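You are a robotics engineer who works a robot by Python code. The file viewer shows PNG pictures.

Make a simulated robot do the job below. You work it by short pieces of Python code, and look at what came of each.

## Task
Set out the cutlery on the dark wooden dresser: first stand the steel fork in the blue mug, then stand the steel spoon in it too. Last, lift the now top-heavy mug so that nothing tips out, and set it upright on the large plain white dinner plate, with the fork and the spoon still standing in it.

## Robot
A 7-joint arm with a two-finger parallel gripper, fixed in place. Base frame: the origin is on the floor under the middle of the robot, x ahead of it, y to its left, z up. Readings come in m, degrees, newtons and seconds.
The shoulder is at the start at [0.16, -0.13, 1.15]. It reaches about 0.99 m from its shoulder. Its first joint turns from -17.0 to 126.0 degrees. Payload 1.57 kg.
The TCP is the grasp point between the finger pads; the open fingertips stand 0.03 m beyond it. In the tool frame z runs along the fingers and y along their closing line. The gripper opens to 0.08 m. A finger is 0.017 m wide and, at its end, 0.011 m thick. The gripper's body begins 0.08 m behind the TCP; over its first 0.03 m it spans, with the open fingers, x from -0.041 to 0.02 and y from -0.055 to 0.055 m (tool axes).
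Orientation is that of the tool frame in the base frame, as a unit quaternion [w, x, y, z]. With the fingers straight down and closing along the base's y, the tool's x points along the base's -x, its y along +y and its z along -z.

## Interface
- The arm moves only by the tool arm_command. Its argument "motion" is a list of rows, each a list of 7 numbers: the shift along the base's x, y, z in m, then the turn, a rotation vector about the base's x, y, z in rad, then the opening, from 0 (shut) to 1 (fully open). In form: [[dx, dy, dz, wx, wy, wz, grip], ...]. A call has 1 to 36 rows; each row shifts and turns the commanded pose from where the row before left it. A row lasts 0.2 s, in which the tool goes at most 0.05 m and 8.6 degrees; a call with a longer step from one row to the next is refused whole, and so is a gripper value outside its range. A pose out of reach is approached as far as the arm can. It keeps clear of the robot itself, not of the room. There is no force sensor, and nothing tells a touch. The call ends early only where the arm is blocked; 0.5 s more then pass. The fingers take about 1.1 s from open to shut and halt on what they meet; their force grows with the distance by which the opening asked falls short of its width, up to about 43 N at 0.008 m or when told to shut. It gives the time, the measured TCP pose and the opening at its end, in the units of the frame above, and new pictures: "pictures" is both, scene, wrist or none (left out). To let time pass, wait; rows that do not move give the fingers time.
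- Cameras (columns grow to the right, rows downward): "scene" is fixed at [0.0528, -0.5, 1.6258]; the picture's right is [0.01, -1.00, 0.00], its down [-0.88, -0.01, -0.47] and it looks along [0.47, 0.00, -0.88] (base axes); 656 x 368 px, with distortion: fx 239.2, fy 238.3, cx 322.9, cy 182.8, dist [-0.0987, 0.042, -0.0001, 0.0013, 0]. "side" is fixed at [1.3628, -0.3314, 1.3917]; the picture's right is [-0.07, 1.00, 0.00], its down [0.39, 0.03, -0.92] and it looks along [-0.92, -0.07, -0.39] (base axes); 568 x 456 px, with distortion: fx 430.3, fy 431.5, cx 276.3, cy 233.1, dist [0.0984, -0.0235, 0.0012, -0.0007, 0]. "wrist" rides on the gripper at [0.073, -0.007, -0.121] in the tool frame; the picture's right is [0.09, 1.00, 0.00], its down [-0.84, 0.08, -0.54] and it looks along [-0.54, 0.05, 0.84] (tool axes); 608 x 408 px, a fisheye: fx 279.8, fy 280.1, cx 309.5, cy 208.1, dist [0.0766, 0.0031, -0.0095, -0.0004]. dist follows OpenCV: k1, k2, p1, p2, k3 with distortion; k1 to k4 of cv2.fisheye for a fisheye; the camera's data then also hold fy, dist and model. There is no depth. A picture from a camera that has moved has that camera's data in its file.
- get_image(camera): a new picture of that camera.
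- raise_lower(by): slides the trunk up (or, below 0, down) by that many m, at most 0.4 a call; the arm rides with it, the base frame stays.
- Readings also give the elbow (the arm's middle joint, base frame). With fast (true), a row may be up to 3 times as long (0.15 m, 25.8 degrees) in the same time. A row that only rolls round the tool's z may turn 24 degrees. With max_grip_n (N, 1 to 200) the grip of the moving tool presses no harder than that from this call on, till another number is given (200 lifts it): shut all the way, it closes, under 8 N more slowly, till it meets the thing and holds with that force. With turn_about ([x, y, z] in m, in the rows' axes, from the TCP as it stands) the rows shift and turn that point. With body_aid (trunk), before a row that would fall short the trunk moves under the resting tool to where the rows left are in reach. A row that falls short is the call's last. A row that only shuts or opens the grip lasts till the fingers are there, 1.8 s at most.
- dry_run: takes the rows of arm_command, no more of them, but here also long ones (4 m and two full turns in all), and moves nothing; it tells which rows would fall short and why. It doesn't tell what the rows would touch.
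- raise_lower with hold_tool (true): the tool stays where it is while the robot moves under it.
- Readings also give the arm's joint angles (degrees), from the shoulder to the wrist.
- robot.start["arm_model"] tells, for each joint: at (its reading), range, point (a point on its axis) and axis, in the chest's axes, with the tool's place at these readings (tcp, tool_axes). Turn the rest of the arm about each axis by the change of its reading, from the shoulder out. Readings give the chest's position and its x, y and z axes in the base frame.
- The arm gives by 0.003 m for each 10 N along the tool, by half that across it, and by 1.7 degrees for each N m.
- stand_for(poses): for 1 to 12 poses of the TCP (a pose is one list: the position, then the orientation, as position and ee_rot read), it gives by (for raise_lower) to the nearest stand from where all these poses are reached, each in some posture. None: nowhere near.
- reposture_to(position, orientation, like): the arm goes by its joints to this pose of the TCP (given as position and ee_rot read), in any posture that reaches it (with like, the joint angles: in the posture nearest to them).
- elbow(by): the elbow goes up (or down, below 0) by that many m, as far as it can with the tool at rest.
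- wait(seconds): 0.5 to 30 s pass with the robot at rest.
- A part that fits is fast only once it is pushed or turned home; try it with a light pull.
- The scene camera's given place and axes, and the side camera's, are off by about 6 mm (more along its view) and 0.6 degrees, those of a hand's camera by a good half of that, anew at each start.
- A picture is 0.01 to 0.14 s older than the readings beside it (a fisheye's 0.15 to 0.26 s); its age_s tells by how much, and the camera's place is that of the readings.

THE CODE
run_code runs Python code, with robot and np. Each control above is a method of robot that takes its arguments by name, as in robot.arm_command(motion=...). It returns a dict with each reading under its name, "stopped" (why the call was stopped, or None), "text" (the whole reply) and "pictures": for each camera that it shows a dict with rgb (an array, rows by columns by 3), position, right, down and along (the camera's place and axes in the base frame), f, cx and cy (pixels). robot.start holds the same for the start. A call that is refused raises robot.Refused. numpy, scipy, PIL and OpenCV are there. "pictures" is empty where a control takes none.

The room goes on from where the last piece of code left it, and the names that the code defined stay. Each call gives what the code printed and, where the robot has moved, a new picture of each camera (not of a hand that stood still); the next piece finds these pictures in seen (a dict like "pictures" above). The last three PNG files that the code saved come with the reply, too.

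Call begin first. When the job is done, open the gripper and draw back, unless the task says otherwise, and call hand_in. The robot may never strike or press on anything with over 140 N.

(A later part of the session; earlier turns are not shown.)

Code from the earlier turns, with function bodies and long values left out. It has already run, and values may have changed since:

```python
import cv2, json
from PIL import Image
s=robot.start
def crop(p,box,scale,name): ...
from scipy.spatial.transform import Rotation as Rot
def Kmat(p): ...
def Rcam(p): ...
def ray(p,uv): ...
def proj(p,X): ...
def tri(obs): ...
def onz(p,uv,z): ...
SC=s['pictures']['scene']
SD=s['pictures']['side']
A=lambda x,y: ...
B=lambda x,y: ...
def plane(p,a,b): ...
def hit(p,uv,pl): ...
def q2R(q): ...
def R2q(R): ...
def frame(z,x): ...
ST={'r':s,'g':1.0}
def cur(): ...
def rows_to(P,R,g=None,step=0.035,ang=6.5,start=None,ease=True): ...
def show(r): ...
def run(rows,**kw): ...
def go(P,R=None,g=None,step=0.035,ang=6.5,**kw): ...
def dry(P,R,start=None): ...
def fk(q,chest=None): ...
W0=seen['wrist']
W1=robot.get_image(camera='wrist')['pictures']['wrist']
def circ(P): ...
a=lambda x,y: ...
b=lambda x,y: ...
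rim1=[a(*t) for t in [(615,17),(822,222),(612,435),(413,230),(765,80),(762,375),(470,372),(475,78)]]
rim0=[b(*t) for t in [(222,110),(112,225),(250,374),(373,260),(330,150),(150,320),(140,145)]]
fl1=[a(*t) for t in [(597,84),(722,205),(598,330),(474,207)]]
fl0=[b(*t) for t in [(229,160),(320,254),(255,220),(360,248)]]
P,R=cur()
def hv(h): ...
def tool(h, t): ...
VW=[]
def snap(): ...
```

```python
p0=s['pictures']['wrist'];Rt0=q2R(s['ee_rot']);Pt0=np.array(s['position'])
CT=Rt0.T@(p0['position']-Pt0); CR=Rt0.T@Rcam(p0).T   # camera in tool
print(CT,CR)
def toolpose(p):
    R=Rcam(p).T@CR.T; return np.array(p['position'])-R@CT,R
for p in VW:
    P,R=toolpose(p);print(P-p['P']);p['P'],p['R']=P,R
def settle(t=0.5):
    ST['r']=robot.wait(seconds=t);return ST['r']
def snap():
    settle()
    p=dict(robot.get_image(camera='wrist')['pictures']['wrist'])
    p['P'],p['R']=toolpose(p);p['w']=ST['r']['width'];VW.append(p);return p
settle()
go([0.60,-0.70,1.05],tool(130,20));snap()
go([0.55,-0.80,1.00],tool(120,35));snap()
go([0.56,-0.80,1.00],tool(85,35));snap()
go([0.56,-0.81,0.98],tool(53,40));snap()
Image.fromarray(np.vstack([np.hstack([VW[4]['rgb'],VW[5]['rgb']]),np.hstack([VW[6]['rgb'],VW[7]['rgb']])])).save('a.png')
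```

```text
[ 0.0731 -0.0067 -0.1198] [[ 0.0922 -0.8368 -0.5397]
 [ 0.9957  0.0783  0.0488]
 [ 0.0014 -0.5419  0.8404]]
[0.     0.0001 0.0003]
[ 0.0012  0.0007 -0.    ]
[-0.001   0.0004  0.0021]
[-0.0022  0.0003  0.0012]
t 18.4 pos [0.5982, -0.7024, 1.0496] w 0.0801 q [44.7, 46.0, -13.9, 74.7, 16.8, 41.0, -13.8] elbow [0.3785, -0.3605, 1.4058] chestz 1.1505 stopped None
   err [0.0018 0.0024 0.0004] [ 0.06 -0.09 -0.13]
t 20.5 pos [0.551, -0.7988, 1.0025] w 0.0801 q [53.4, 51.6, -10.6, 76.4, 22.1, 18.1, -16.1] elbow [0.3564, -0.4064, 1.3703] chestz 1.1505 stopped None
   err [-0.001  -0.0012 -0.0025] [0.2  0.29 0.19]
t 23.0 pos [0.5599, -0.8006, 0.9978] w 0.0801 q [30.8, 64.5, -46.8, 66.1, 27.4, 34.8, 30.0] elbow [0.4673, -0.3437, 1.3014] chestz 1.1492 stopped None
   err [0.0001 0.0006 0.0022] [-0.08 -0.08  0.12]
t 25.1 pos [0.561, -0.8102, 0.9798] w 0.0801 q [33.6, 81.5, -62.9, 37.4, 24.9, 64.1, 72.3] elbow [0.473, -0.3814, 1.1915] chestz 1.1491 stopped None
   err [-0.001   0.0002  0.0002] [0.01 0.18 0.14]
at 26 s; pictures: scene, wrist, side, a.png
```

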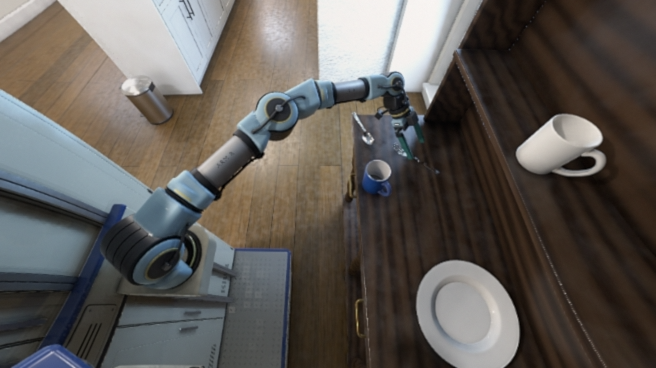

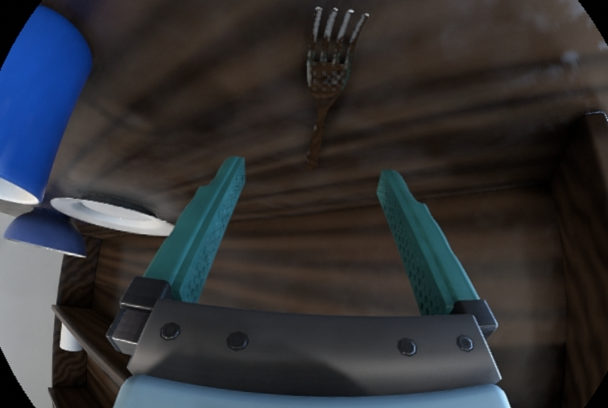

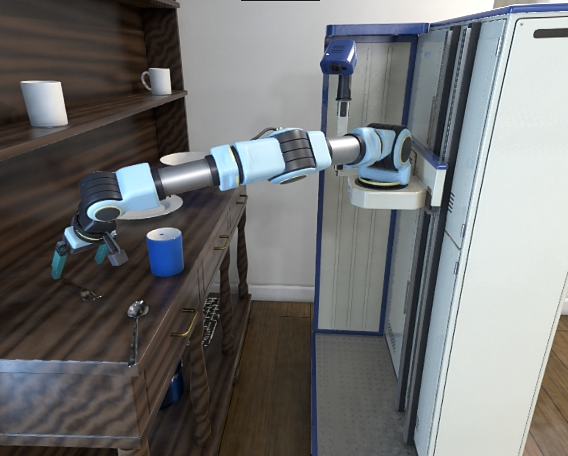

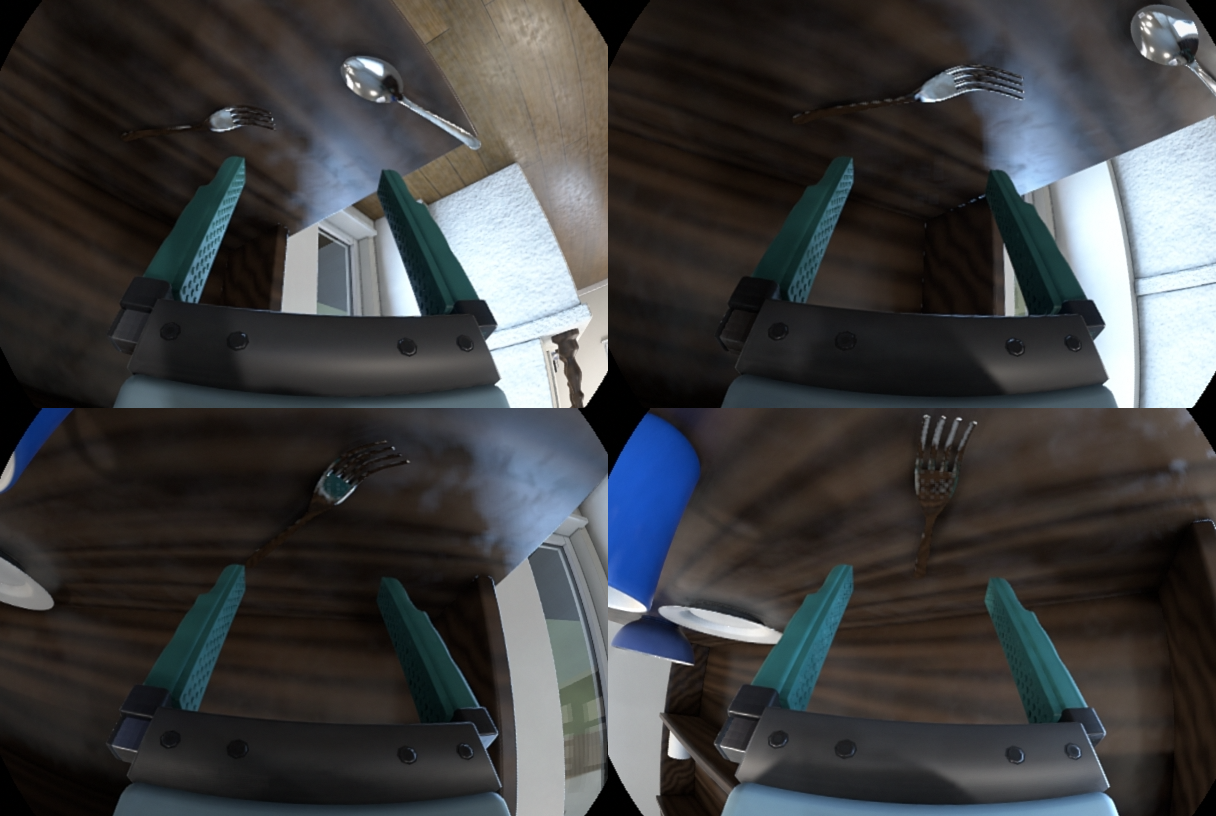

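```python
from PIL import ImageDraw
def zoom(p,box,sc,gamma=0.6,grid=20,marks=None):
    im=(255*(p['rgb']/255.)**gamma).astype(np.uint8)
    im=Image.fromarray(im).crop(box);im=im.resize((int(im.width*sc),int(im.height*sc)),Image.BICUBIC)
    d=ImageDraw.Draw(im)
    if grid:
        for x in range((box[0]//grid+1)*grid,box[2],grid):
            X=(x+0.5-box[0])*sc;d.line([X,0,X,8],fill='yellow');d.text((X+2,6),str(x),fill='yellow')
        for y in range((box[1]//grid+1)*grid,box[3],grid):
            Y=(y+0.5-box[1])*sc;d.line([0,Y,8,Y],fill='yellow');d.text((10,Y-4),str(y),fill='yellow')
    if marks is not None:
        for u,v in marks:
            X=(u+0.5-box[0])*sc;Y=(v+0.5-box[1])*sc;d.ellipse([X-2,Y-2,X+2,Y+2],outline='red')
    return im
def stack(ims,name,h=False):
    W=sum(i.width for i in ims) if h else max(i.width for i in ims);H=max(i.height for i in ims) if h else sum(i.height for i in ims)
    o=Image.new('RGB',(W,H));k=0
    for i in ims:
        o.paste(i,(k,0) if h else (0,k));k+=i.width if h else i.height
    o.save(name)
stack([zoom(VW[5],(170,40,430,140),4),zoom(VW[4],(100,80,360,180),4),zoom(VW[2],(40,90,300,190),4)],'a.png')
stack([zoom(VW[6],(220,10,430,190),4),zoom(VW[7],(280,0,390,180),4)],'b.png',True)
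# automatic matches
sift=cv2.SIFT_create(contrastThreshold=0.01)
mask=np.full((408,608),255,np.uint8)
cv2.fillPoly(mask,[np.array([[100,407],[100,300],[215,145],[255,145],[255,200],[215,295],[410,305],[370,200],[370,160],[410,160],[510,300],[520,407]])],0)
yy,xx=np.mgrid[:408,:608];mask[np.hypot(xx-309,yy-208)>315]=0
def feats(p):
    g=cv2.cvtColor(p['rgb'],cv2.COLOR_RGB2GRAY);g=cv2.createCLAHE(2.0,(6,6)).apply(g)
    return sift.detectAndCompute(g,mask)
ALL=[dict(p0,P=Pt0,R=Rt0)]+VW
F=[feats(p) for p in ALL]
M=[]
bf=cv2.BFMatcher()
for i in range(len(ALL)):
    for j in range(i+1,len(ALL)):
        n=0
        for m,m2 in bf.knnMatch(F[i][1],F[j][1],k=2):
            if m.distance<0.75*m2.distance:
                u=F[i][0][m.queryIdx].pt;v=F[j][0][m.trainIdx].pt
                o1,d1=ray(ALL[i],u);o2,d2=ray(ALL[j],v);bb=o2-o1;nn=np.cross(bb,d1);nn/=np.linalg.norm(nn)
                if abs(nn@d2)<0.03: M.append((i,j,u,v));n+=1
        if n>3: print(i,j,n)
```

```text
0 1 53
0 2 58
0 3 159
0 4 203
0 5 9
1 2 528
1 3 173
1 4 135
1 5 328
1 6 156
2 3 307
2 4 242
2 5 482
2 6 126
3 4 364
3 5 163
3 7 4
4 5 153
4 7 12
5 6 108
5 7 20
6 7 5
7 8 4
at 26 s; pictures: a.png, b.png
```

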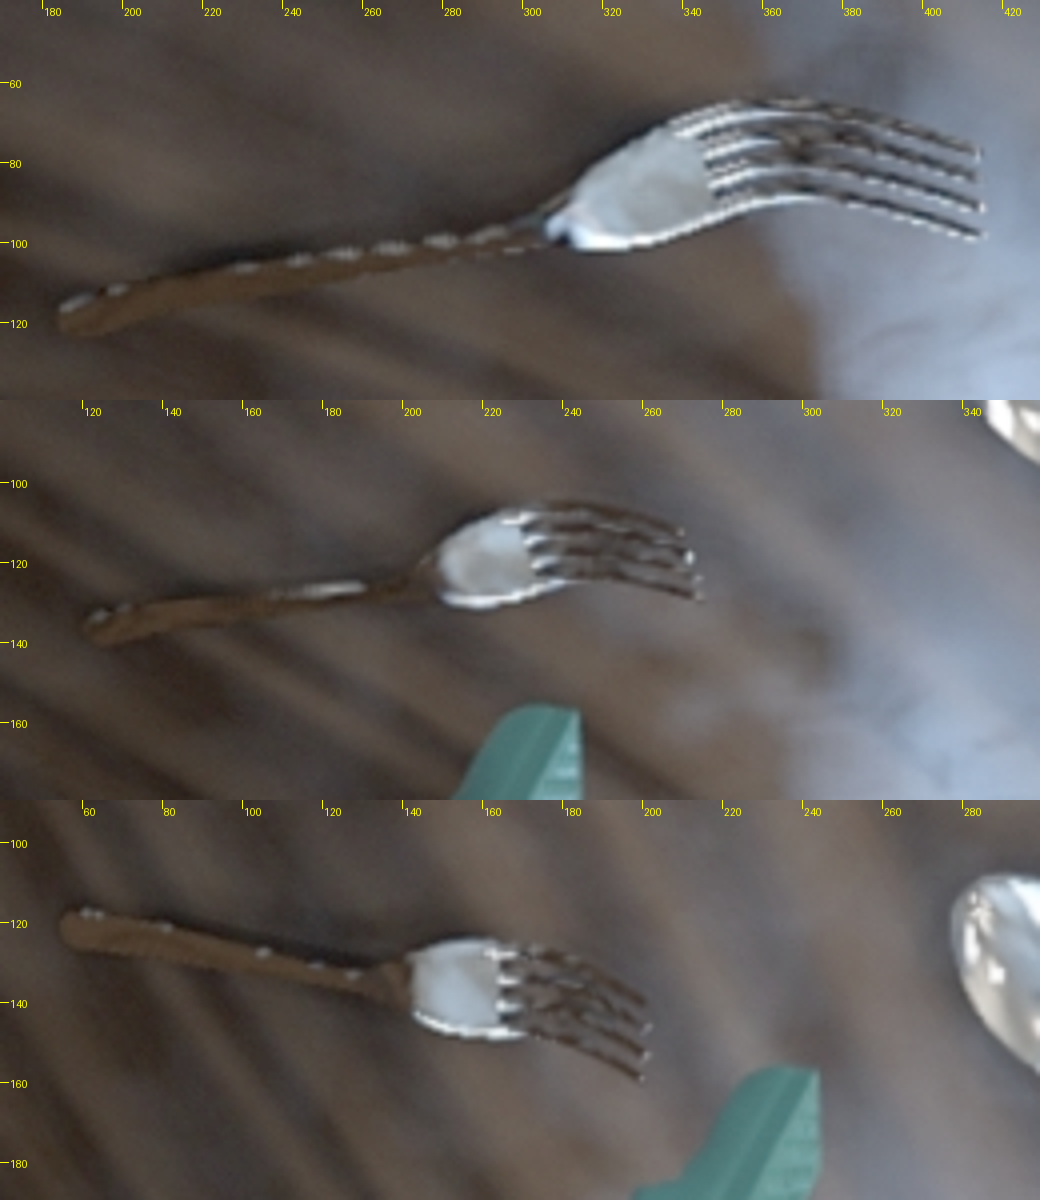

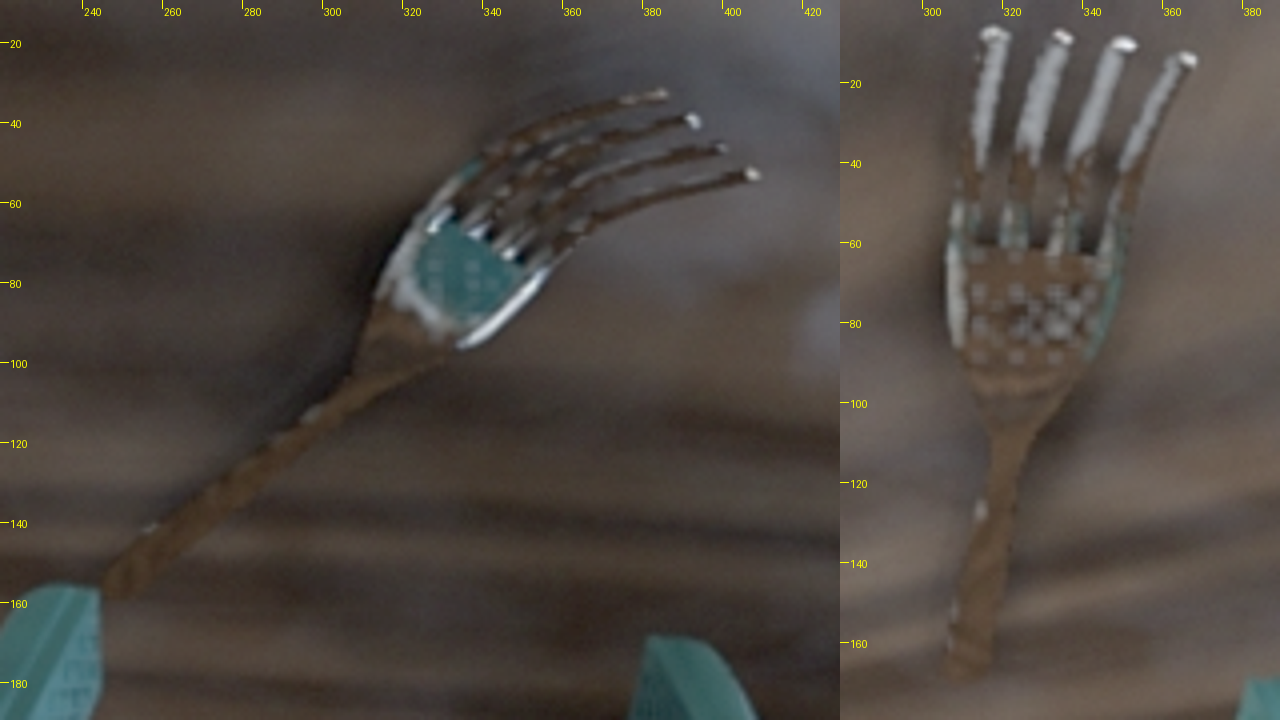

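```python
from scipy.optimize import least_squares
def Z(box,X,Y,ox=0,oy=0,sc=4): return (box[0]+(X-ox)/sc-0.5,box[1]+(Y-oy)/sc-0.5)
man={5:[Z((170,40),*t) for t in [(978,154),(973,177),(982,207),(980,236),(60,323)]],
4:[Z((100,80),*t,oy=400) for t in [(682,532),(690,557),(699,580),(700,597),(84,630)]],
2:[Z((40,90),*t,oy=800) for t in [(645,1002),(648,1027),(646,1055),(642,1078),(61,927)]],
6:[Z((220,10),*t) for t in [(663,94),(693,121),(723,148),(753,174),(108,590)]],
7:[Z((280,0),*t,ox=840) for t in [(993,33),(1063,37),(1124,44),(1188,60),(970,676)]]}
def camdir(uv):
    n=cv2.fisheye.undistortPoints(np.array(uv,float).reshape(-1,1,2),Kmat(p0),np.array(p0['dist'],float)).reshape(-1,2)
    d=np.c_[n,np.ones(len(n))];return d/np.linalg.norm(d,axis=1)[:,None]
I=np.array([m[0] for m in M]);J=np.array([m[1] for m in M]);DU=camdir([m[2] for m in M]);DV=camdir([m[3] for m in M])
def fix(p,x=None):
    x=CAL if x is None else x
    q=dict(p)
    if 'P' not in q: q['P'],q['R']=toolpose(p)
    Rc=q['R']@Rot.from_rotvec(x[:3]).as_matrix()@CR
    q['position']=q['P']+q['R']@(CT+x[3:6]);q['right'],q['down'],q['along']=Rc.T;return q
def cams(x,per=True):
    out=[]
    for k,p in enumerate(ALL):
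        q=dict(p)
        if per:
            e=x[21+6*k:27+6*k];q['R']=Rot.from_rotvec(e[:3]).as_matrix()@p['R'];q['P']=p['P']+e[3:]
        out.append(fix(q,x))
    return out
def res(x):
    C=cams(x);O=np.array([c['position'] for c in C]);RR=np.array([np.c_[c['right'],c['down'],c['along']] for c in C])
    d1=np.einsum('nij,nj->ni',RR[I],DU);d2=np.einsum('nij,nj->ni',RR[J],DV);b=O[J]-O[I]
    n1=np.cross(b,d1);n2=np.cross(b,d2)
    e=(n1*d2).sum(1)/np.sqrt((n1**2).sum(1)+(n2**2).sum(1))*280
    X=x[6:21].reshape(5,3);rr=[e*0.7]
    for k,uv in man.items(): rr.append(((proj(C[k+1],X)-np.array(uv))*np.array([1,1,1,1,0.5])[:,None]).ravel()*1.5)
    rr.append(x[:3]/0.007);rr.append(x[3:6]/0.003)
    rr.append((x[21:].reshape(-1,6)/np.array([.001]*3+[.0004]*3)).ravel())
    return np.concatenate(rr)
X0=np.array([tri([(VW[k],man[k][i]) for k in man])[0] for i in range(5)]);print(X0)
x0=np.r_[np.zeros(6),X0.ravel(),np.zeros(6*len(ALL))]
sol=least_squares(res,x0,loss='soft_l1',f_scale=1.0,x_scale=0.003)
CAL=sol.x[:6];print(np.degrees(CAL[:3]),CAL[3:]);print(sol.x[6:21].reshape(5,3));print(sol.x[21:].reshape(-1,6)*1000)
e=res(sol.x);print(np.median(abs(e[:len(M)])),np.median(abs(res(x0)[:len(M)])),e[len(M):len(M)+50].round(1))
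cov=np.linalg.inv(sol.jac.T@sol.jac);print(np.sqrt(np.diag(cov))[:21]*1000)
q=fix(VW[7])
for sg in (-1,1):
    for x in (0.0085,-0.0085): print(sg,x,proj(q,q['P']+q['R']@np.array([x,sg*0.04,0.03])))
stack([zoom(VW[3],(200,140,270,220),8,grid=10),zoom(VW[3],(360,150,430,230),8,grid=10)],'a.png',True)
```

```text
[[ 0.5953 -0.7545  0.9199]
 [ 0.6009 -0.7592  0.9182]
 [ 0.6062 -0.7622  0.9196]
 [ 0.6109 -0.7665  0.9195]
 [ 0.4842 -0.9222  0.8969]]
[ 0.2861 -0.1359  0.0782] [-0.0002 -0.0006  0.0006]
[[ 0.5945 -0.7556  0.9202]
 [ 0.5999 -0.7605  0.9184]
 [ 0.6052 -0.7635  0.9195]
 [ 0.6102 -0.768   0.9194]
 [ 0.4832 -0.9218  0.8988]]
[[ 0.3634  1.6665  0.13   -0.1178  0.0321 -0.0428]
 [ 2.2421  0.2438 -0.4174  0.077   0.1235 -0.0232]
 [-0.1065 -0.4004 -0.5429  0.0533 -0.2214  0.1379]
 [-0.1656 -0.9295  0.2653  1.1724  0.0584  0.1576]
 [-0.2169 -0.4044  0.5251 -0.2073 -0.1648 -0.2595]
 [-0.2853  0.432   0.255  -0.2533  0.4588 -0.0476]
 [-0.2921 -0.6111 -0.4679  0.098  -0.2475 -0.1633]
 [-0.2601  0.2146 -0.3098 -0.0028 -0.3826  1.2116]
 [ 0.374   0.1427  0.0379 -0.0906  0.5516 -0.1944]]
0.07629439286894217 0.2619208024679497 [ 0.  -0.1  0.5  0.6 -0.4  0.7 -0.5  0.  -0.4 -0.4  0.3  0.1 -0.6 -1.3
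 -0.9 -1.2  0.2  0.8  0.1 -0.   0.8  0.6 -0.8  0.8  0.1  0.   0.4  0.7
  0.4 -0.3 -0.6  0.1 -0.4 -0.3  1.  -0.4 -0.3  0.6  0.8  0.7  0.   0.1
  0.1 -0.2 -0.1  0.1 -0.5 -0.8 -0.1  0.2]
[1.0437 1.2235 1.8889 0.5576 0.5396 1.0377 0.5771 0.566  1.1558 0.5893
 0.6082 1.1997 0.5997 0.6326 1.2187 0.6188 0.6767 1.2266 1.2434 2.8923
 2.2732]
-1 0.0085 [[244.9961 156.45  ]]
-1 -0.0085 [[245.5755 182.2785]]
1 0.0085 [[380.8155 168.3305]]
1 -0.0085 [[374.9863 193.0705]]
at 26 s; pictures: a.png
```

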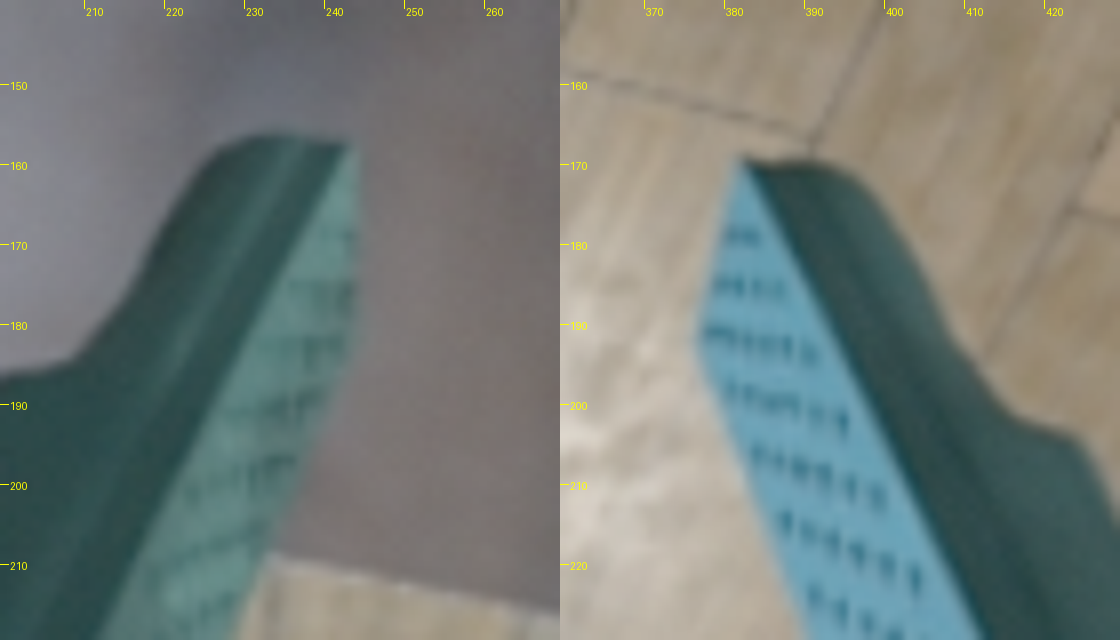

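```python
C=cams(sol.x)[1:]
# heights of matched points that lie over the top
pts=[]
CC=cams(sol.x)
for i,j,u,v in M:
    X,e=tri([(CC[i],u),(CC[j],v)])
    if 0.86<X[2]<0.93 and max(e)<0.0005 and np.linalg.norm(CC[i]['position']-CC[j]['position'])>0.06: pts.append(X)
pts=np.array(pts);print(len(pts));print(pts[np.argsort(pts[:,2])][:80])
E=sol.x[18:21];T=sol.x[6:18].reshape(4,3).mean(0);u=T-E;u[2]=0;L=np.linalg.norm(u);u/=L;print(E,T,L,np.degrees(np.arctan2(u[1],u[0])))
vpl=(E,np.cross(u,[0,0,1]))
for t in [(60,323),(90,313),(150,295),(245,277),(345,262),(440,248),(530,236),(580,220),(650,190),(750,160),(800,155),(900,170),(978,193)]:
    X=hit(C[5],Z((170,40),*t),vpl);print(t,round((X-E)@u,4),X)
stack([zoom(VW[1],(350,100,520,200),6),zoom(VW[4],(330,45,500,160),6)],'a.png')
stack([zoom(VW[3],(230,20,330,245),5),zoom(VW[2],(265,100,400,245),6)],'b.png',True)
```

```text
98
[[ 0.7764 -0.6439  0.8654]
 [ 2.0513 -0.9412  0.8675]
 [ 0.2853 -1.0278  0.8705]
 [ 2.0548 -0.8439  0.8828]
 [ 0.7864 -0.6707  0.8836]
 [ 2.0347 -1.0768  0.8867]
 [ 0.2568 -1.0687  0.889 ]
 [ 0.2476 -1.041   0.8925]
 [ 0.7399 -0.6749  0.8925]
 [ 0.7755 -0.7168  0.8934]
 [ 0.1741 -0.9455  0.8935]
 [ 0.2663 -0.8952  0.8939]
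 [ 0.5294 -0.8259  0.8939]
 [ 0.2756 -1.0133  0.8943]
 [ 0.2452 -0.9229  0.8952]
 [ 0.72   -0.8155  0.8971]
 [ 0.3763 -0.8483  0.8971]
 [ 0.2057 -0.9759  0.8972]
 [ 0.2906 -1.0584  0.8975]
 [ 0.7513 -0.7023  0.8978]
 [ 0.5426 -0.7829  0.8986]
 [ 0.5392 -0.7457  0.899 ]
 [ 0.5837 -0.8807  0.8991]
 [ 0.2064 -0.9568  0.8995]
 [ 0.2064 -0.9568  0.8995]
 [ 0.6895 -0.6458  0.9   ]
 [ 0.4085 -0.7534  0.9002]
 [ 0.2566 -1.0121  0.9002]
 [ 0.5942 -0.674   0.9004]
 [ 0.4683 -0.8304  0.9006]
 [ 0.3181 -0.958   0.9008]
 [ 0.6735 -0.8796  0.9011]
 [ 0.5185 -0.6691  0.9015]
 [ 0.6611 -0.6497  0.9015]
 [ 0.7051 -0.7198  0.9016]
 [ 0.772  -0.6394  0.9021]
 [ 0.7497 -0.6568  0.9021]
 [ 0.3136 -1.0147  0.9023]
 [ 0.3362 -0.8668  0.9023]
 [ 0.6275 -0.6932  0.9025]
 [ 2.0251 -1.0306  0.9026]
 [ 0.6485 -0.6387  0.9027]
 [ 0.4002 -0.8428  0.9032]
 [ 0.5712 -0.7041  0.9032]
 [ 0.5991 -0.6519  0.9034]
 [ 0.6462 -0.8209  0.9043]
 [ 0.2108 -1.022   0.9043]
 [ 0.2005 -1.065   0.9043]
 [ 0.6786 -0.7098  0.9044]
 [ 0.5555 -0.7953  0.9063]
 [ 0.5704 -0.8068  0.9065]
 [ 0.6787 -0.658   0.9069]
 [ 0.6787 -0.658   0.9069]
 [ 0.6039 -0.7604  0.9074]
 [ 0.451  -0.8305  0.9078]
 [ 0.4989 -1.044   0.9083]
 [ 1.9847 -0.9608  0.9091]
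 [ 0.5275 -0.7183  0.9098]
 [ 0.5275 -0.7183  0.9098]
 [ 2.0605 -0.8471  0.9101]
 [ 0.5791 -0.809   0.9101]
 [ 0.6738 -0.6687  0.9106]
 [ 0.5757 -0.813   0.911 ]
 [ 0.6743 -0.6583  0.9119]
 [ 0.6743 -0.6583  0.9119]
 [ 0.5775 -0.7222  0.9128]
 [ 0.6725 -0.6608  0.9129]
 [ 2.0478 -0.9144  0.9135]
 [ 0.6081 -0.6775  0.9144]
 [ 0.6706 -0.6609  0.9152]
 [ 0.6643 -0.6492  0.9173]
 [ 0.7495 -0.6541  0.9177]
 [ 0.6438 -0.6743  0.918 ]
 [ 2.0402 -0.9955  0.9193]
 [ 0.6688 -0.6604  0.9193]
 [ 0.6154 -0.6724  0.9197]
 [ 0.6423 -0.6737  0.9207]
 [ 0.6703 -0.6573  0.9209]
 [ 0.6703 -0.6573  0.9209]
 [ 0.5932 -0.7562  0.9209]]
[ 0.4832 -0.9218  0.8988] [ 0.6025 -0.7619  0.9194] 0.19946984750830543 53.29888468547425
(60, 323) 0.0011 [ 0.4839 -0.921   0.8997]
(90, 313) 0.0105 [ 0.4895 -0.9134  0.8995]
(150, 295) 0.0285 [ 0.5003 -0.899   0.8997]
(245, 277) 0.0551 [ 0.5162 -0.8777  0.9027]
(345, 262) 0.08 [ 0.5311 -0.8577  0.9061]
(440, 248) 0.1013 [ 0.5438 -0.8406  0.9086]
(530, 236) 0.1199 [ 0.5549 -0.8257  0.9108]
(580, 220) 0.1296 [ 0.5607 -0.818   0.9093]
(650, 190) 0.1428 [ 0.5686 -0.8074  0.9051]
(750, 160) 0.1614 [ 0.5797 -0.7924  0.9021]
(800, 155) 0.1704 [ 0.5851 -0.7852  0.9031]
(900, 170) 0.1874 [ 0.5952 -0.7716  0.9108]
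(978, 193) 0.1995 [ 0.6025 -0.7619  0.9189]
at 26 s; pictures: a.png, b.png
```

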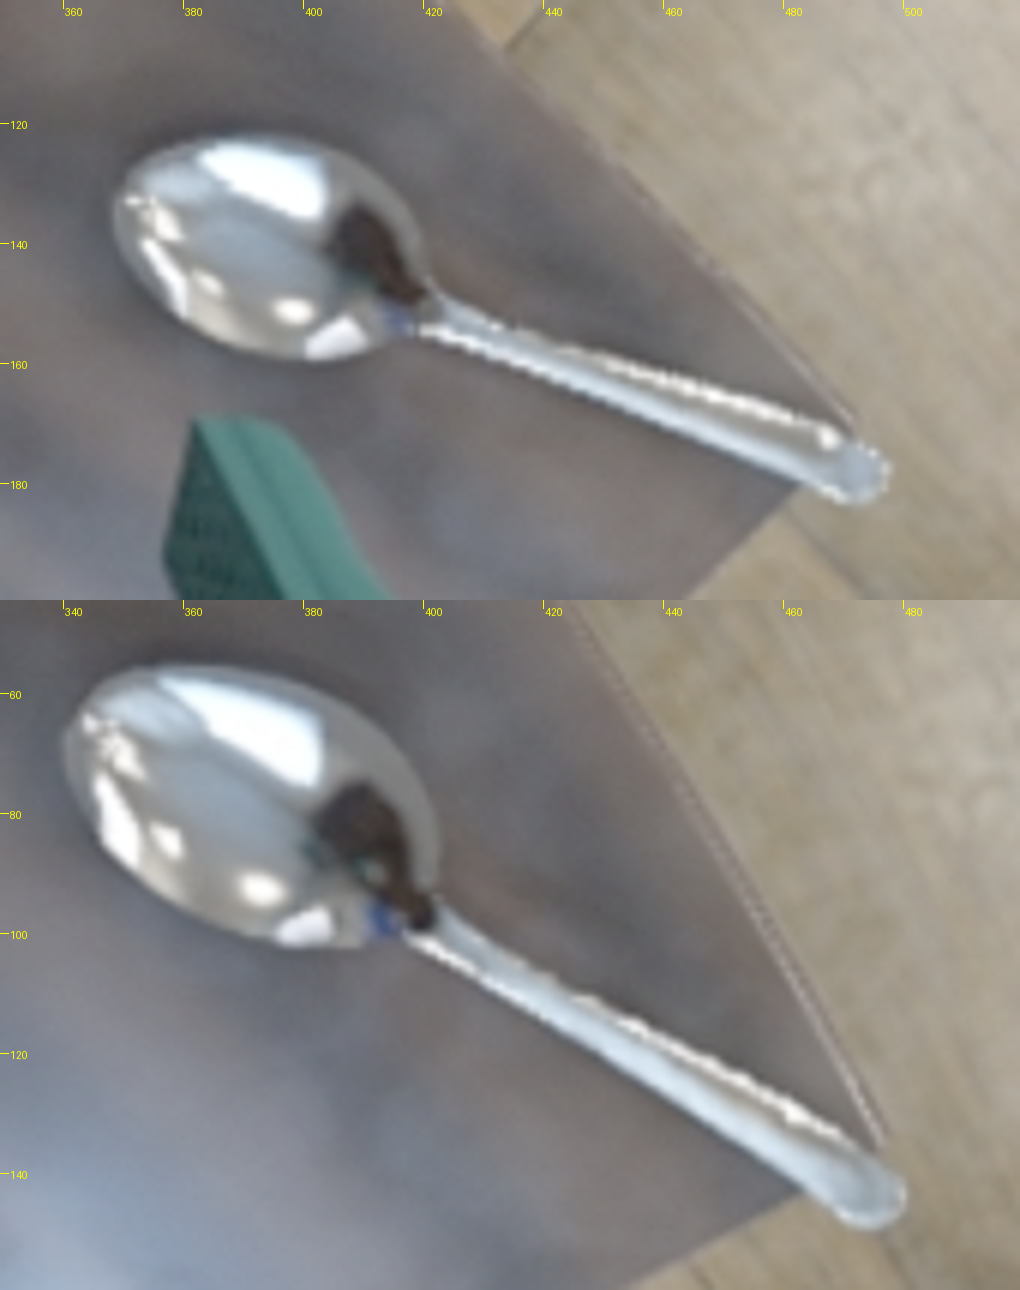

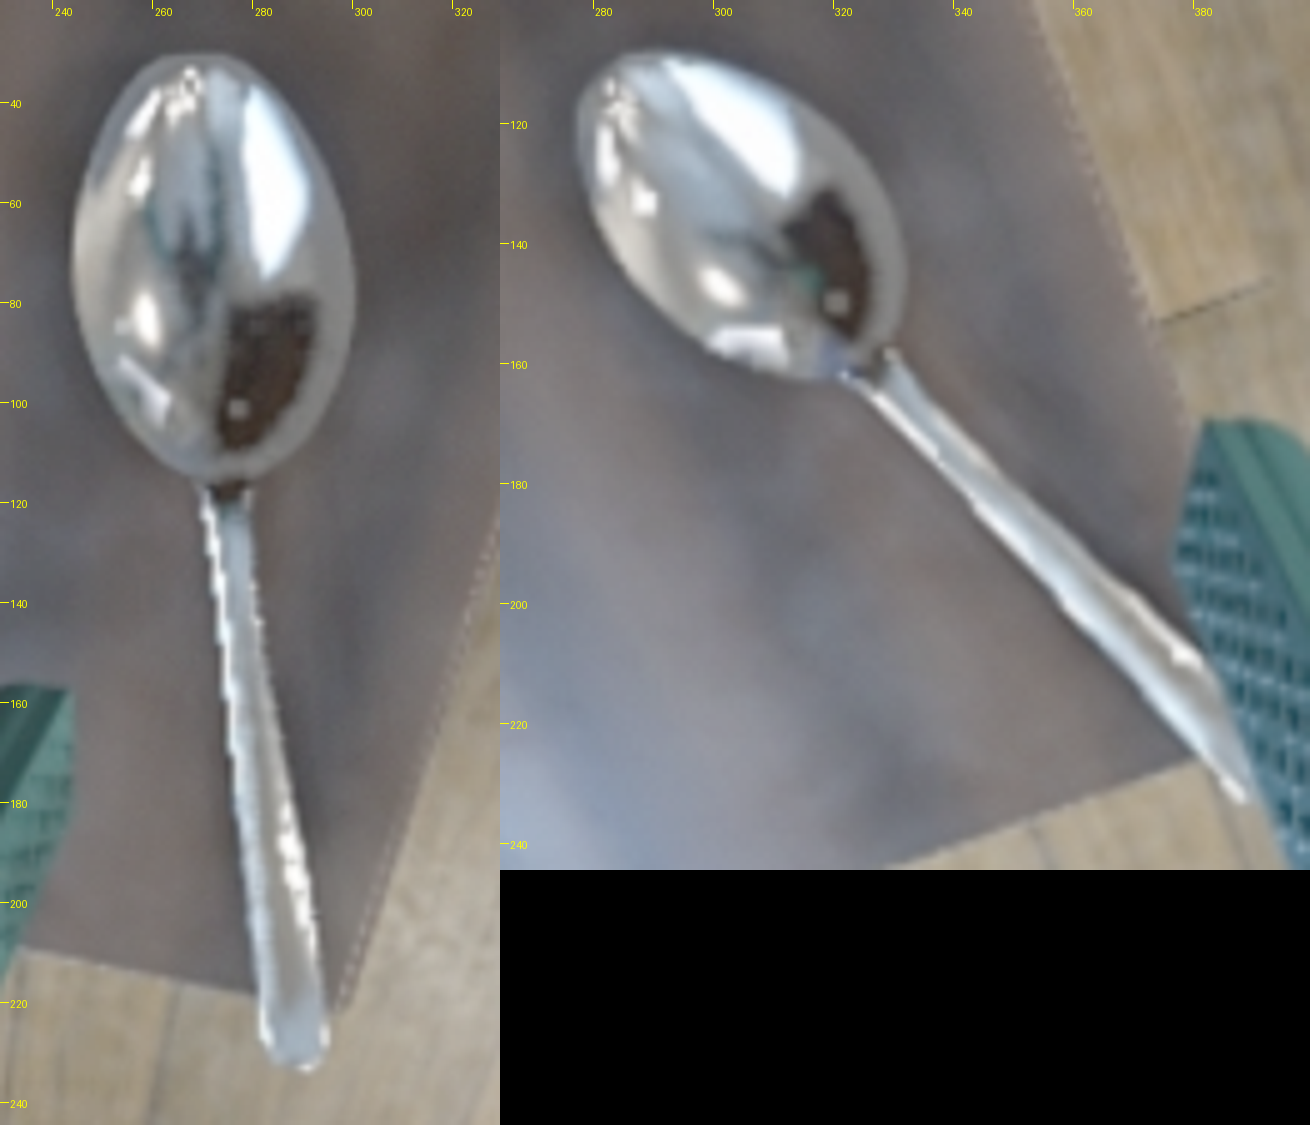

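```python
from scipy.ndimage import map_coordinates
def edgepts(p,A_,B_,n=25,w=5):
    X=np.linspace(A_,B_,n);uv=proj(p,X);t=np.gradient(uv,axis=0);t/=np.linalg.norm(t,axis=1)[:,None];nr=np.c_[-t[:,1],t[:,0]]
    im=p['rgb'].astype(float);ss=np.arange(-w,w+.01,0.25);out=[]
    for u_,t_,n_ in zip(uv,t,nr):
        if not(8<u_[0]<600 and 8<u_[1]<400) or mask[int(u_[1]),int(u_[0])]==0: continue
        pr=np.mean([[map_coordinates(im[...,c],[u_[1]+ss*n_[1]+k*t_[1],u_[0]+ss*n_[0]+k*t_[0]],order=1) for c in range(3)] for k in (-1,0,1)],0)**0.6
        g=np.linalg.norm(pr[:,4:]-pr[:,:-4],axis=0);k=np.argmax(g);lo,hi=max(0,k-3),k+4
        out.append(u_+n_*np.average(ss[2:-2][lo:hi],weights=g[lo:hi]**2))
    return out
for k in range(6):
    e=edgepts(C[k],[0.77,-0.65,0.898],[0.77,-0.78,0.898])
    if len(e)>3: print(k,C[k]['position'],len(e),[round(float(np.median([onz(C[k],u_,z)[0] for u_ in e])),4) for z in (0.89,0.895,0.9,0.905)])
Sp={1:[Z((350,100),*t,sc=6) for t in [(115,208),(888,478),(425,310)]],
4:[Z((330,45),*t,oy=600,sc=6) for t in [(68,718),(902,1207),(422,918)]],
3:[Z((230,20),*t,sc=5) for t in [(203,53),(298,1071),(227,485)]]}
SX=[tri([(C[k],Sp[k][i]) for k in Sp]) for i in range(3)]
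for x in SX: print(x)
```

```text
0 [ 0.4224 -0.6669  1.1912] 16 [0.7813, 0.7754, 0.7694, 0.7634]
1 [ 0.5068 -0.6401  1.1891] 9 [0.7807, 0.7761, 0.7716, 0.767]
2 [ 0.5638 -0.6303  1.159 ] 25 [0.7802, 0.7762, 0.7721, 0.7681]
3 [ 0.5887 -0.6504  1.1129] 11 [0.7784, 0.7742, 0.7699, 0.7657]
4 [ 0.5229 -0.6219  1.1384] 13 [0.7821, 0.7768, 0.7716, 0.7664]
5 [ 0.4803 -0.6903  1.0591] 24 [0.7901, 0.7809, 0.7717, 0.7626]
(array([ 0.6028, -0.6764,  0.9239]), [0.002, 0.0009, 0.0027])
(array([ 0.7935, -0.6202,  0.8949]), [0.0007, 0.0003, 0.0007])
(array([ 0.6601, -0.6589,  0.9224]), [0.0003, 0.0001, 0.0002])
at 26 s; pictures: none, as the robot has not moved
```

```python
ZT=0.8995
def tip(): 
    P,R=cur();return P+0.03*R[:,2]
def gt(tp,R,g=None,fine=0,**kw):
    P=np.array(tp)-0.03*R[:,2]
    r=run(rows_to(P,R,g,kw.pop('step',0.03),kw.pop('ang',6)),**kw);settle()
    for i in range(fine):
        p,Rc=cur()
        if np.linalg.norm(P-p)<0.0006: break
        run(rows_to(P,R,g),**kw);settle()
    p,Rc=cur();print('   tip',tip(),'err',P-p,np.degrees(Rot.from_matrix(R@Rc.T).as_rotvec()).round(2));return r
settle()
G=E+0.098*u;G[2]=0.907
R1=tool(61,40)
dry(G-0.03*R1[:,2],R1)
gt(G+[0,0,0.025],R1,g=0.42,fine=1)
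w=fix(snap())
stack([zoom(w,(200,0,420,260),4,marks=proj(w,[G,E,T,E+0.098*u+[0,0,0.01]]))],'a.png')
```

```text
every row is in reach
t 27.1 pos [0.5508, -0.826, 0.9559] w 0.0337 q [33.0, 80.9, -60.1, 44.8, 25.5, 53.0, 63.6] elbow [0.4781, -0.3747, 1.1953] chestz 1.1492 stopped None
t 28.0 pos [0.5513, -0.8263, 0.9555] w 0.0337 q [32.9, 80.8, -59.9, 45.0, 25.5, 52.6, 63.2] elbow [0.4781, -0.3747, 1.1953] chestz 1.1492 stopped None
   tip [ 0.542  -0.8442  0.9312] err [-0.0002  0.0009  0.0008] [-0.06 -0.1  -0.11]
at 29 s; pictures: scene, wrist, side, a.png
```

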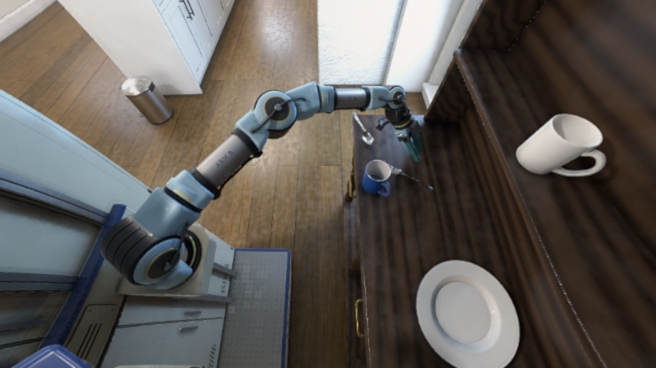

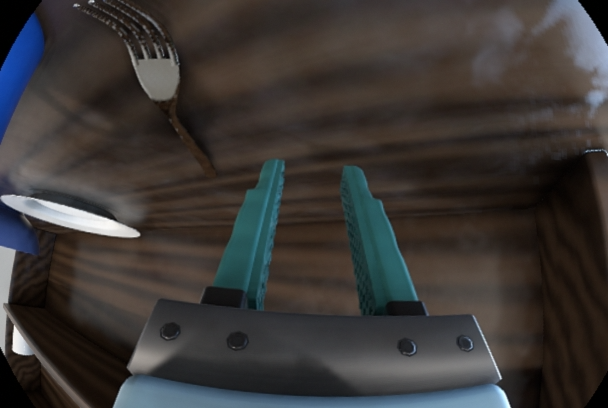

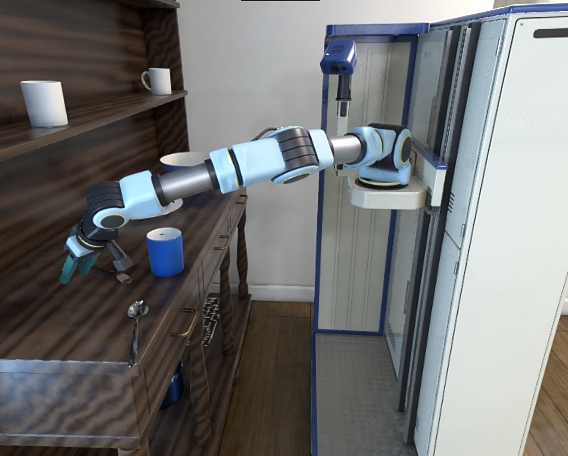

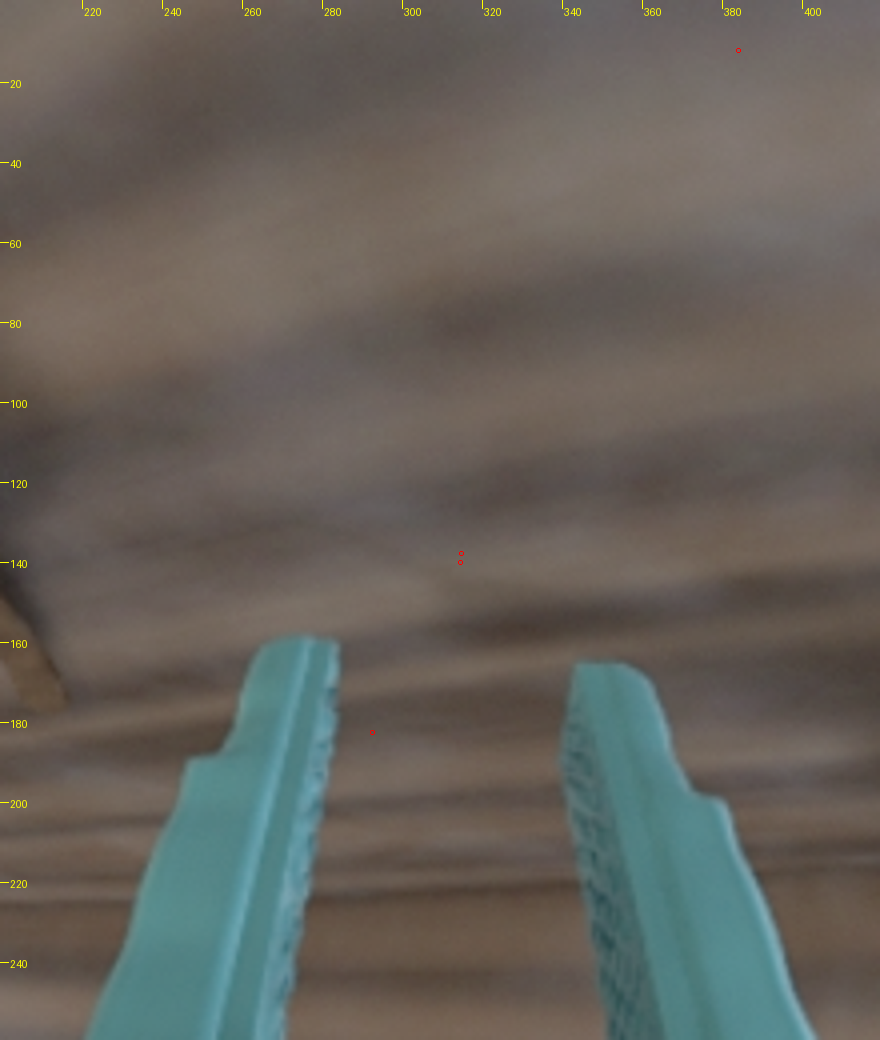

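```python
settle(2)
sc=robot.get_image(camera='scene')['pictures']['scene'];sd=robot.get_image(camera='side')['pictures']['side']
stack([stack_ for stack_ in [zoom(SC,(340,100,460,210),5),zoom(sc,(340,100,460,210),5)]],'a.png',True)
stack([zoom(SD,(40,210,200,380),4),zoom(sd,(40,210,200,380),4)],'b.png',True)
w2=fix(snap())
stack([zoom(w2,(40,0,260,200),4)],'c.png')
```

```text
at 31 s; pictures: scene, wrist, side, a.png, b.png, c.png
```

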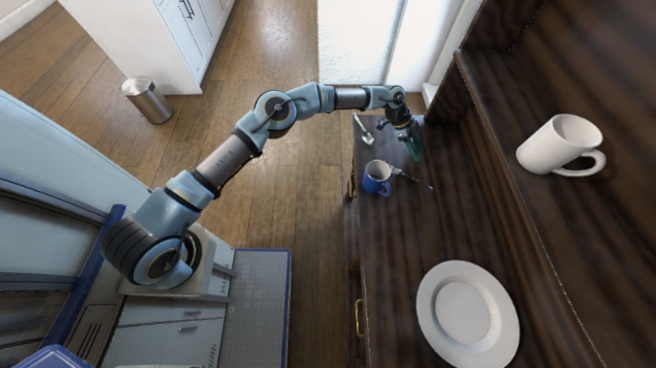

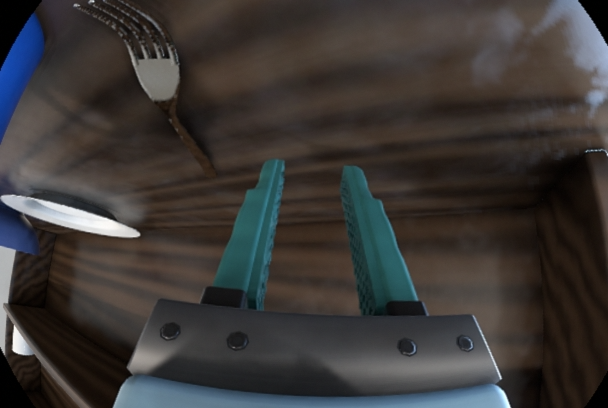

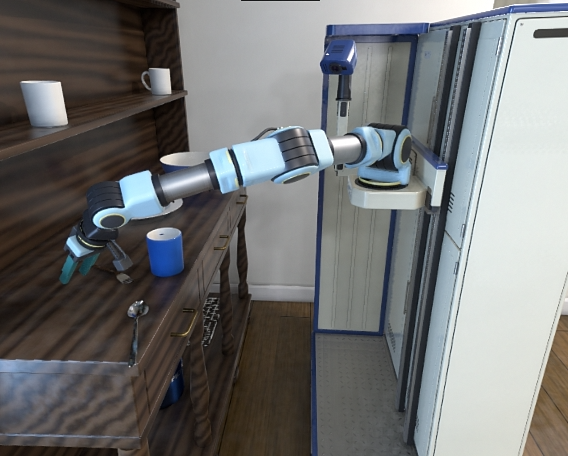

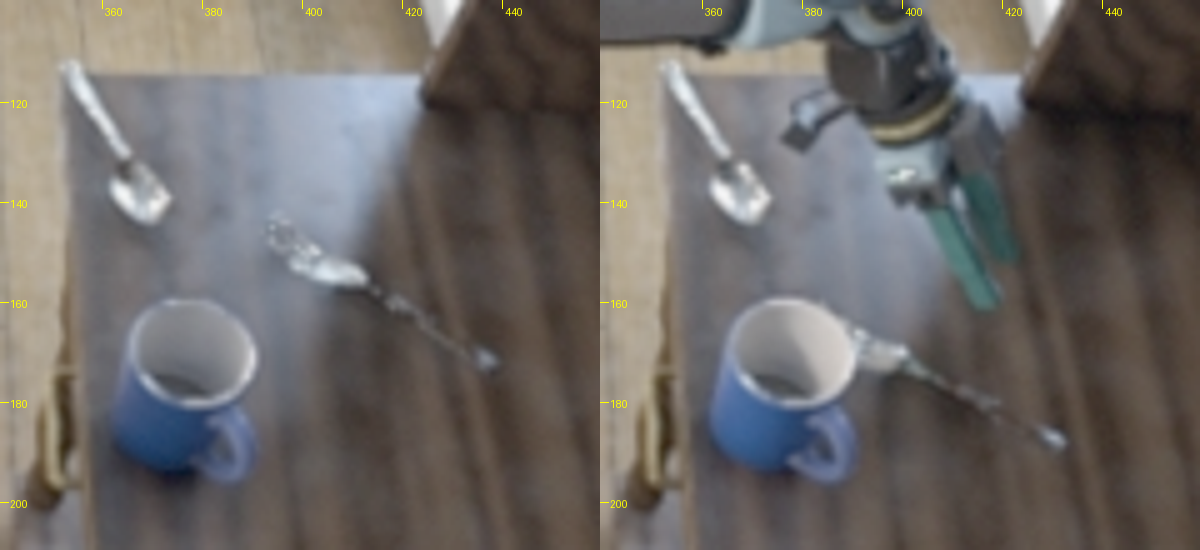

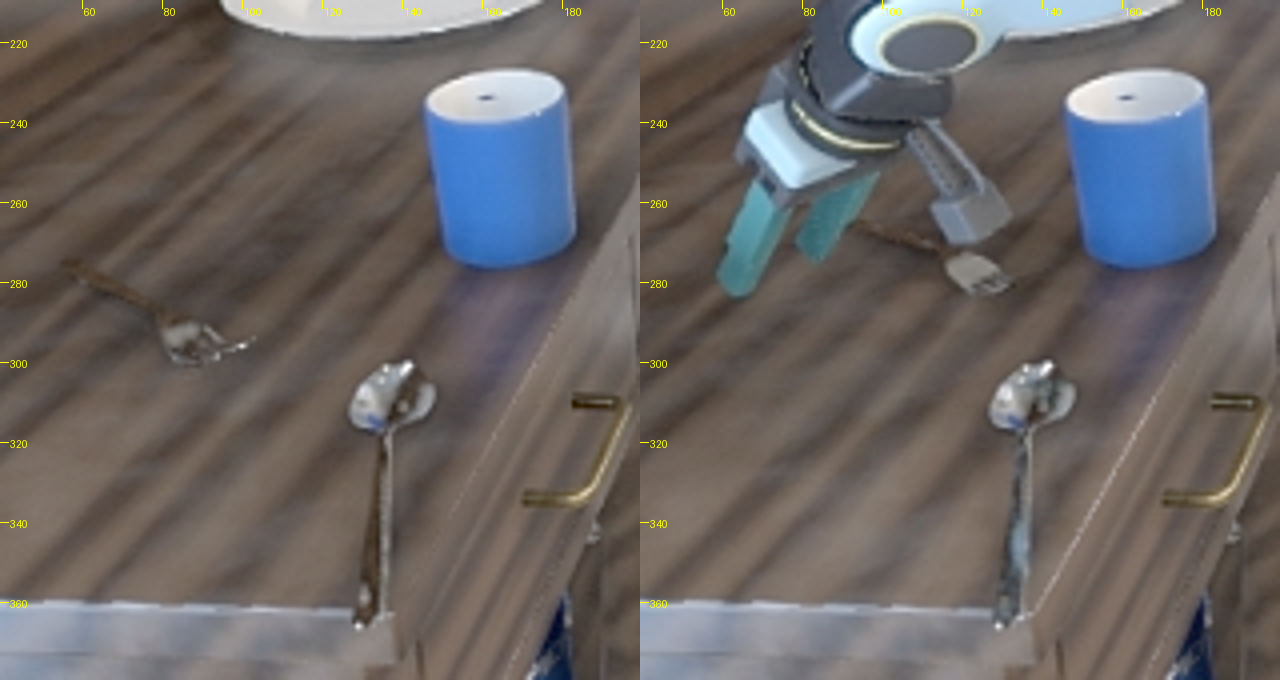

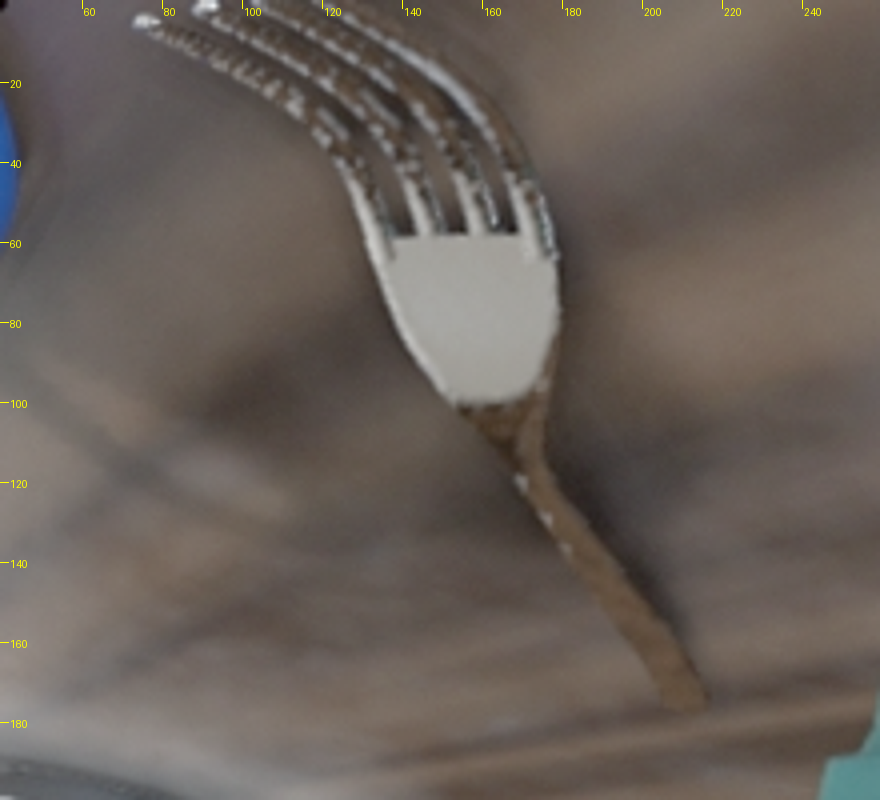

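```python
b_=(40,0)
print('end',onz(w2,Z(b_,688,712),0.9005),onz(sc,Z((340,100),1060,443,ox=600,sc=5),0.9005))
print('tine0',onz(w2,Z(b_,143,20),0.92),'tine1',onz(w2,Z(b_,205,5),0.92),'neck',onz(w2,Z(b_,533,465),0.911))
gt([0.53,-0.83,1.03],tool(70,25))
gt([0.46,-0.83,1.01],tool(75,20))
w3=fix(snap())
stack([zoom(w3,(200,0,420,260),4)],'a.png')
```

```text
end [ 0.4148 -0.882   0.9005] [ 0.4222 -0.873   0.9005]
tine0 [ 0.5133 -0.7064  0.92  ] tine1 [ 0.5197 -0.71    0.92  ] neck [ 0.4787 -0.7837  0.911 ]
t 33.0 pos [0.5345, -0.8173, 1.0566] w 0.0337 q [39.4, 66.3, -49.3, 46.1, 27.9, 61.7, 42.4] elbow [0.4331, -0.3919, 1.2875] chestz 1.1491 stopped None
   tip [ 0.53   -0.8295  1.0293] err [ 0.     -0.0005  0.0007] [ 0.06  0.09 -0.01]
t 35.0 pos [0.4637, -0.8208, 1.0385] w 0.0337 q [42.7, 61.8, -46.3, 58.3, 32.1, 56.0, 26.5] elbow [0.4129, -0.4007, 1.3185] chestz 1.151 stopped None
   tip [ 0.4603 -0.8309  1.0101] err [-0.0004  0.0008 -0.0001] [ 0.1  -0.28 -0.09]
at 36 s; pictures: scene, wrist, side, a.png
```

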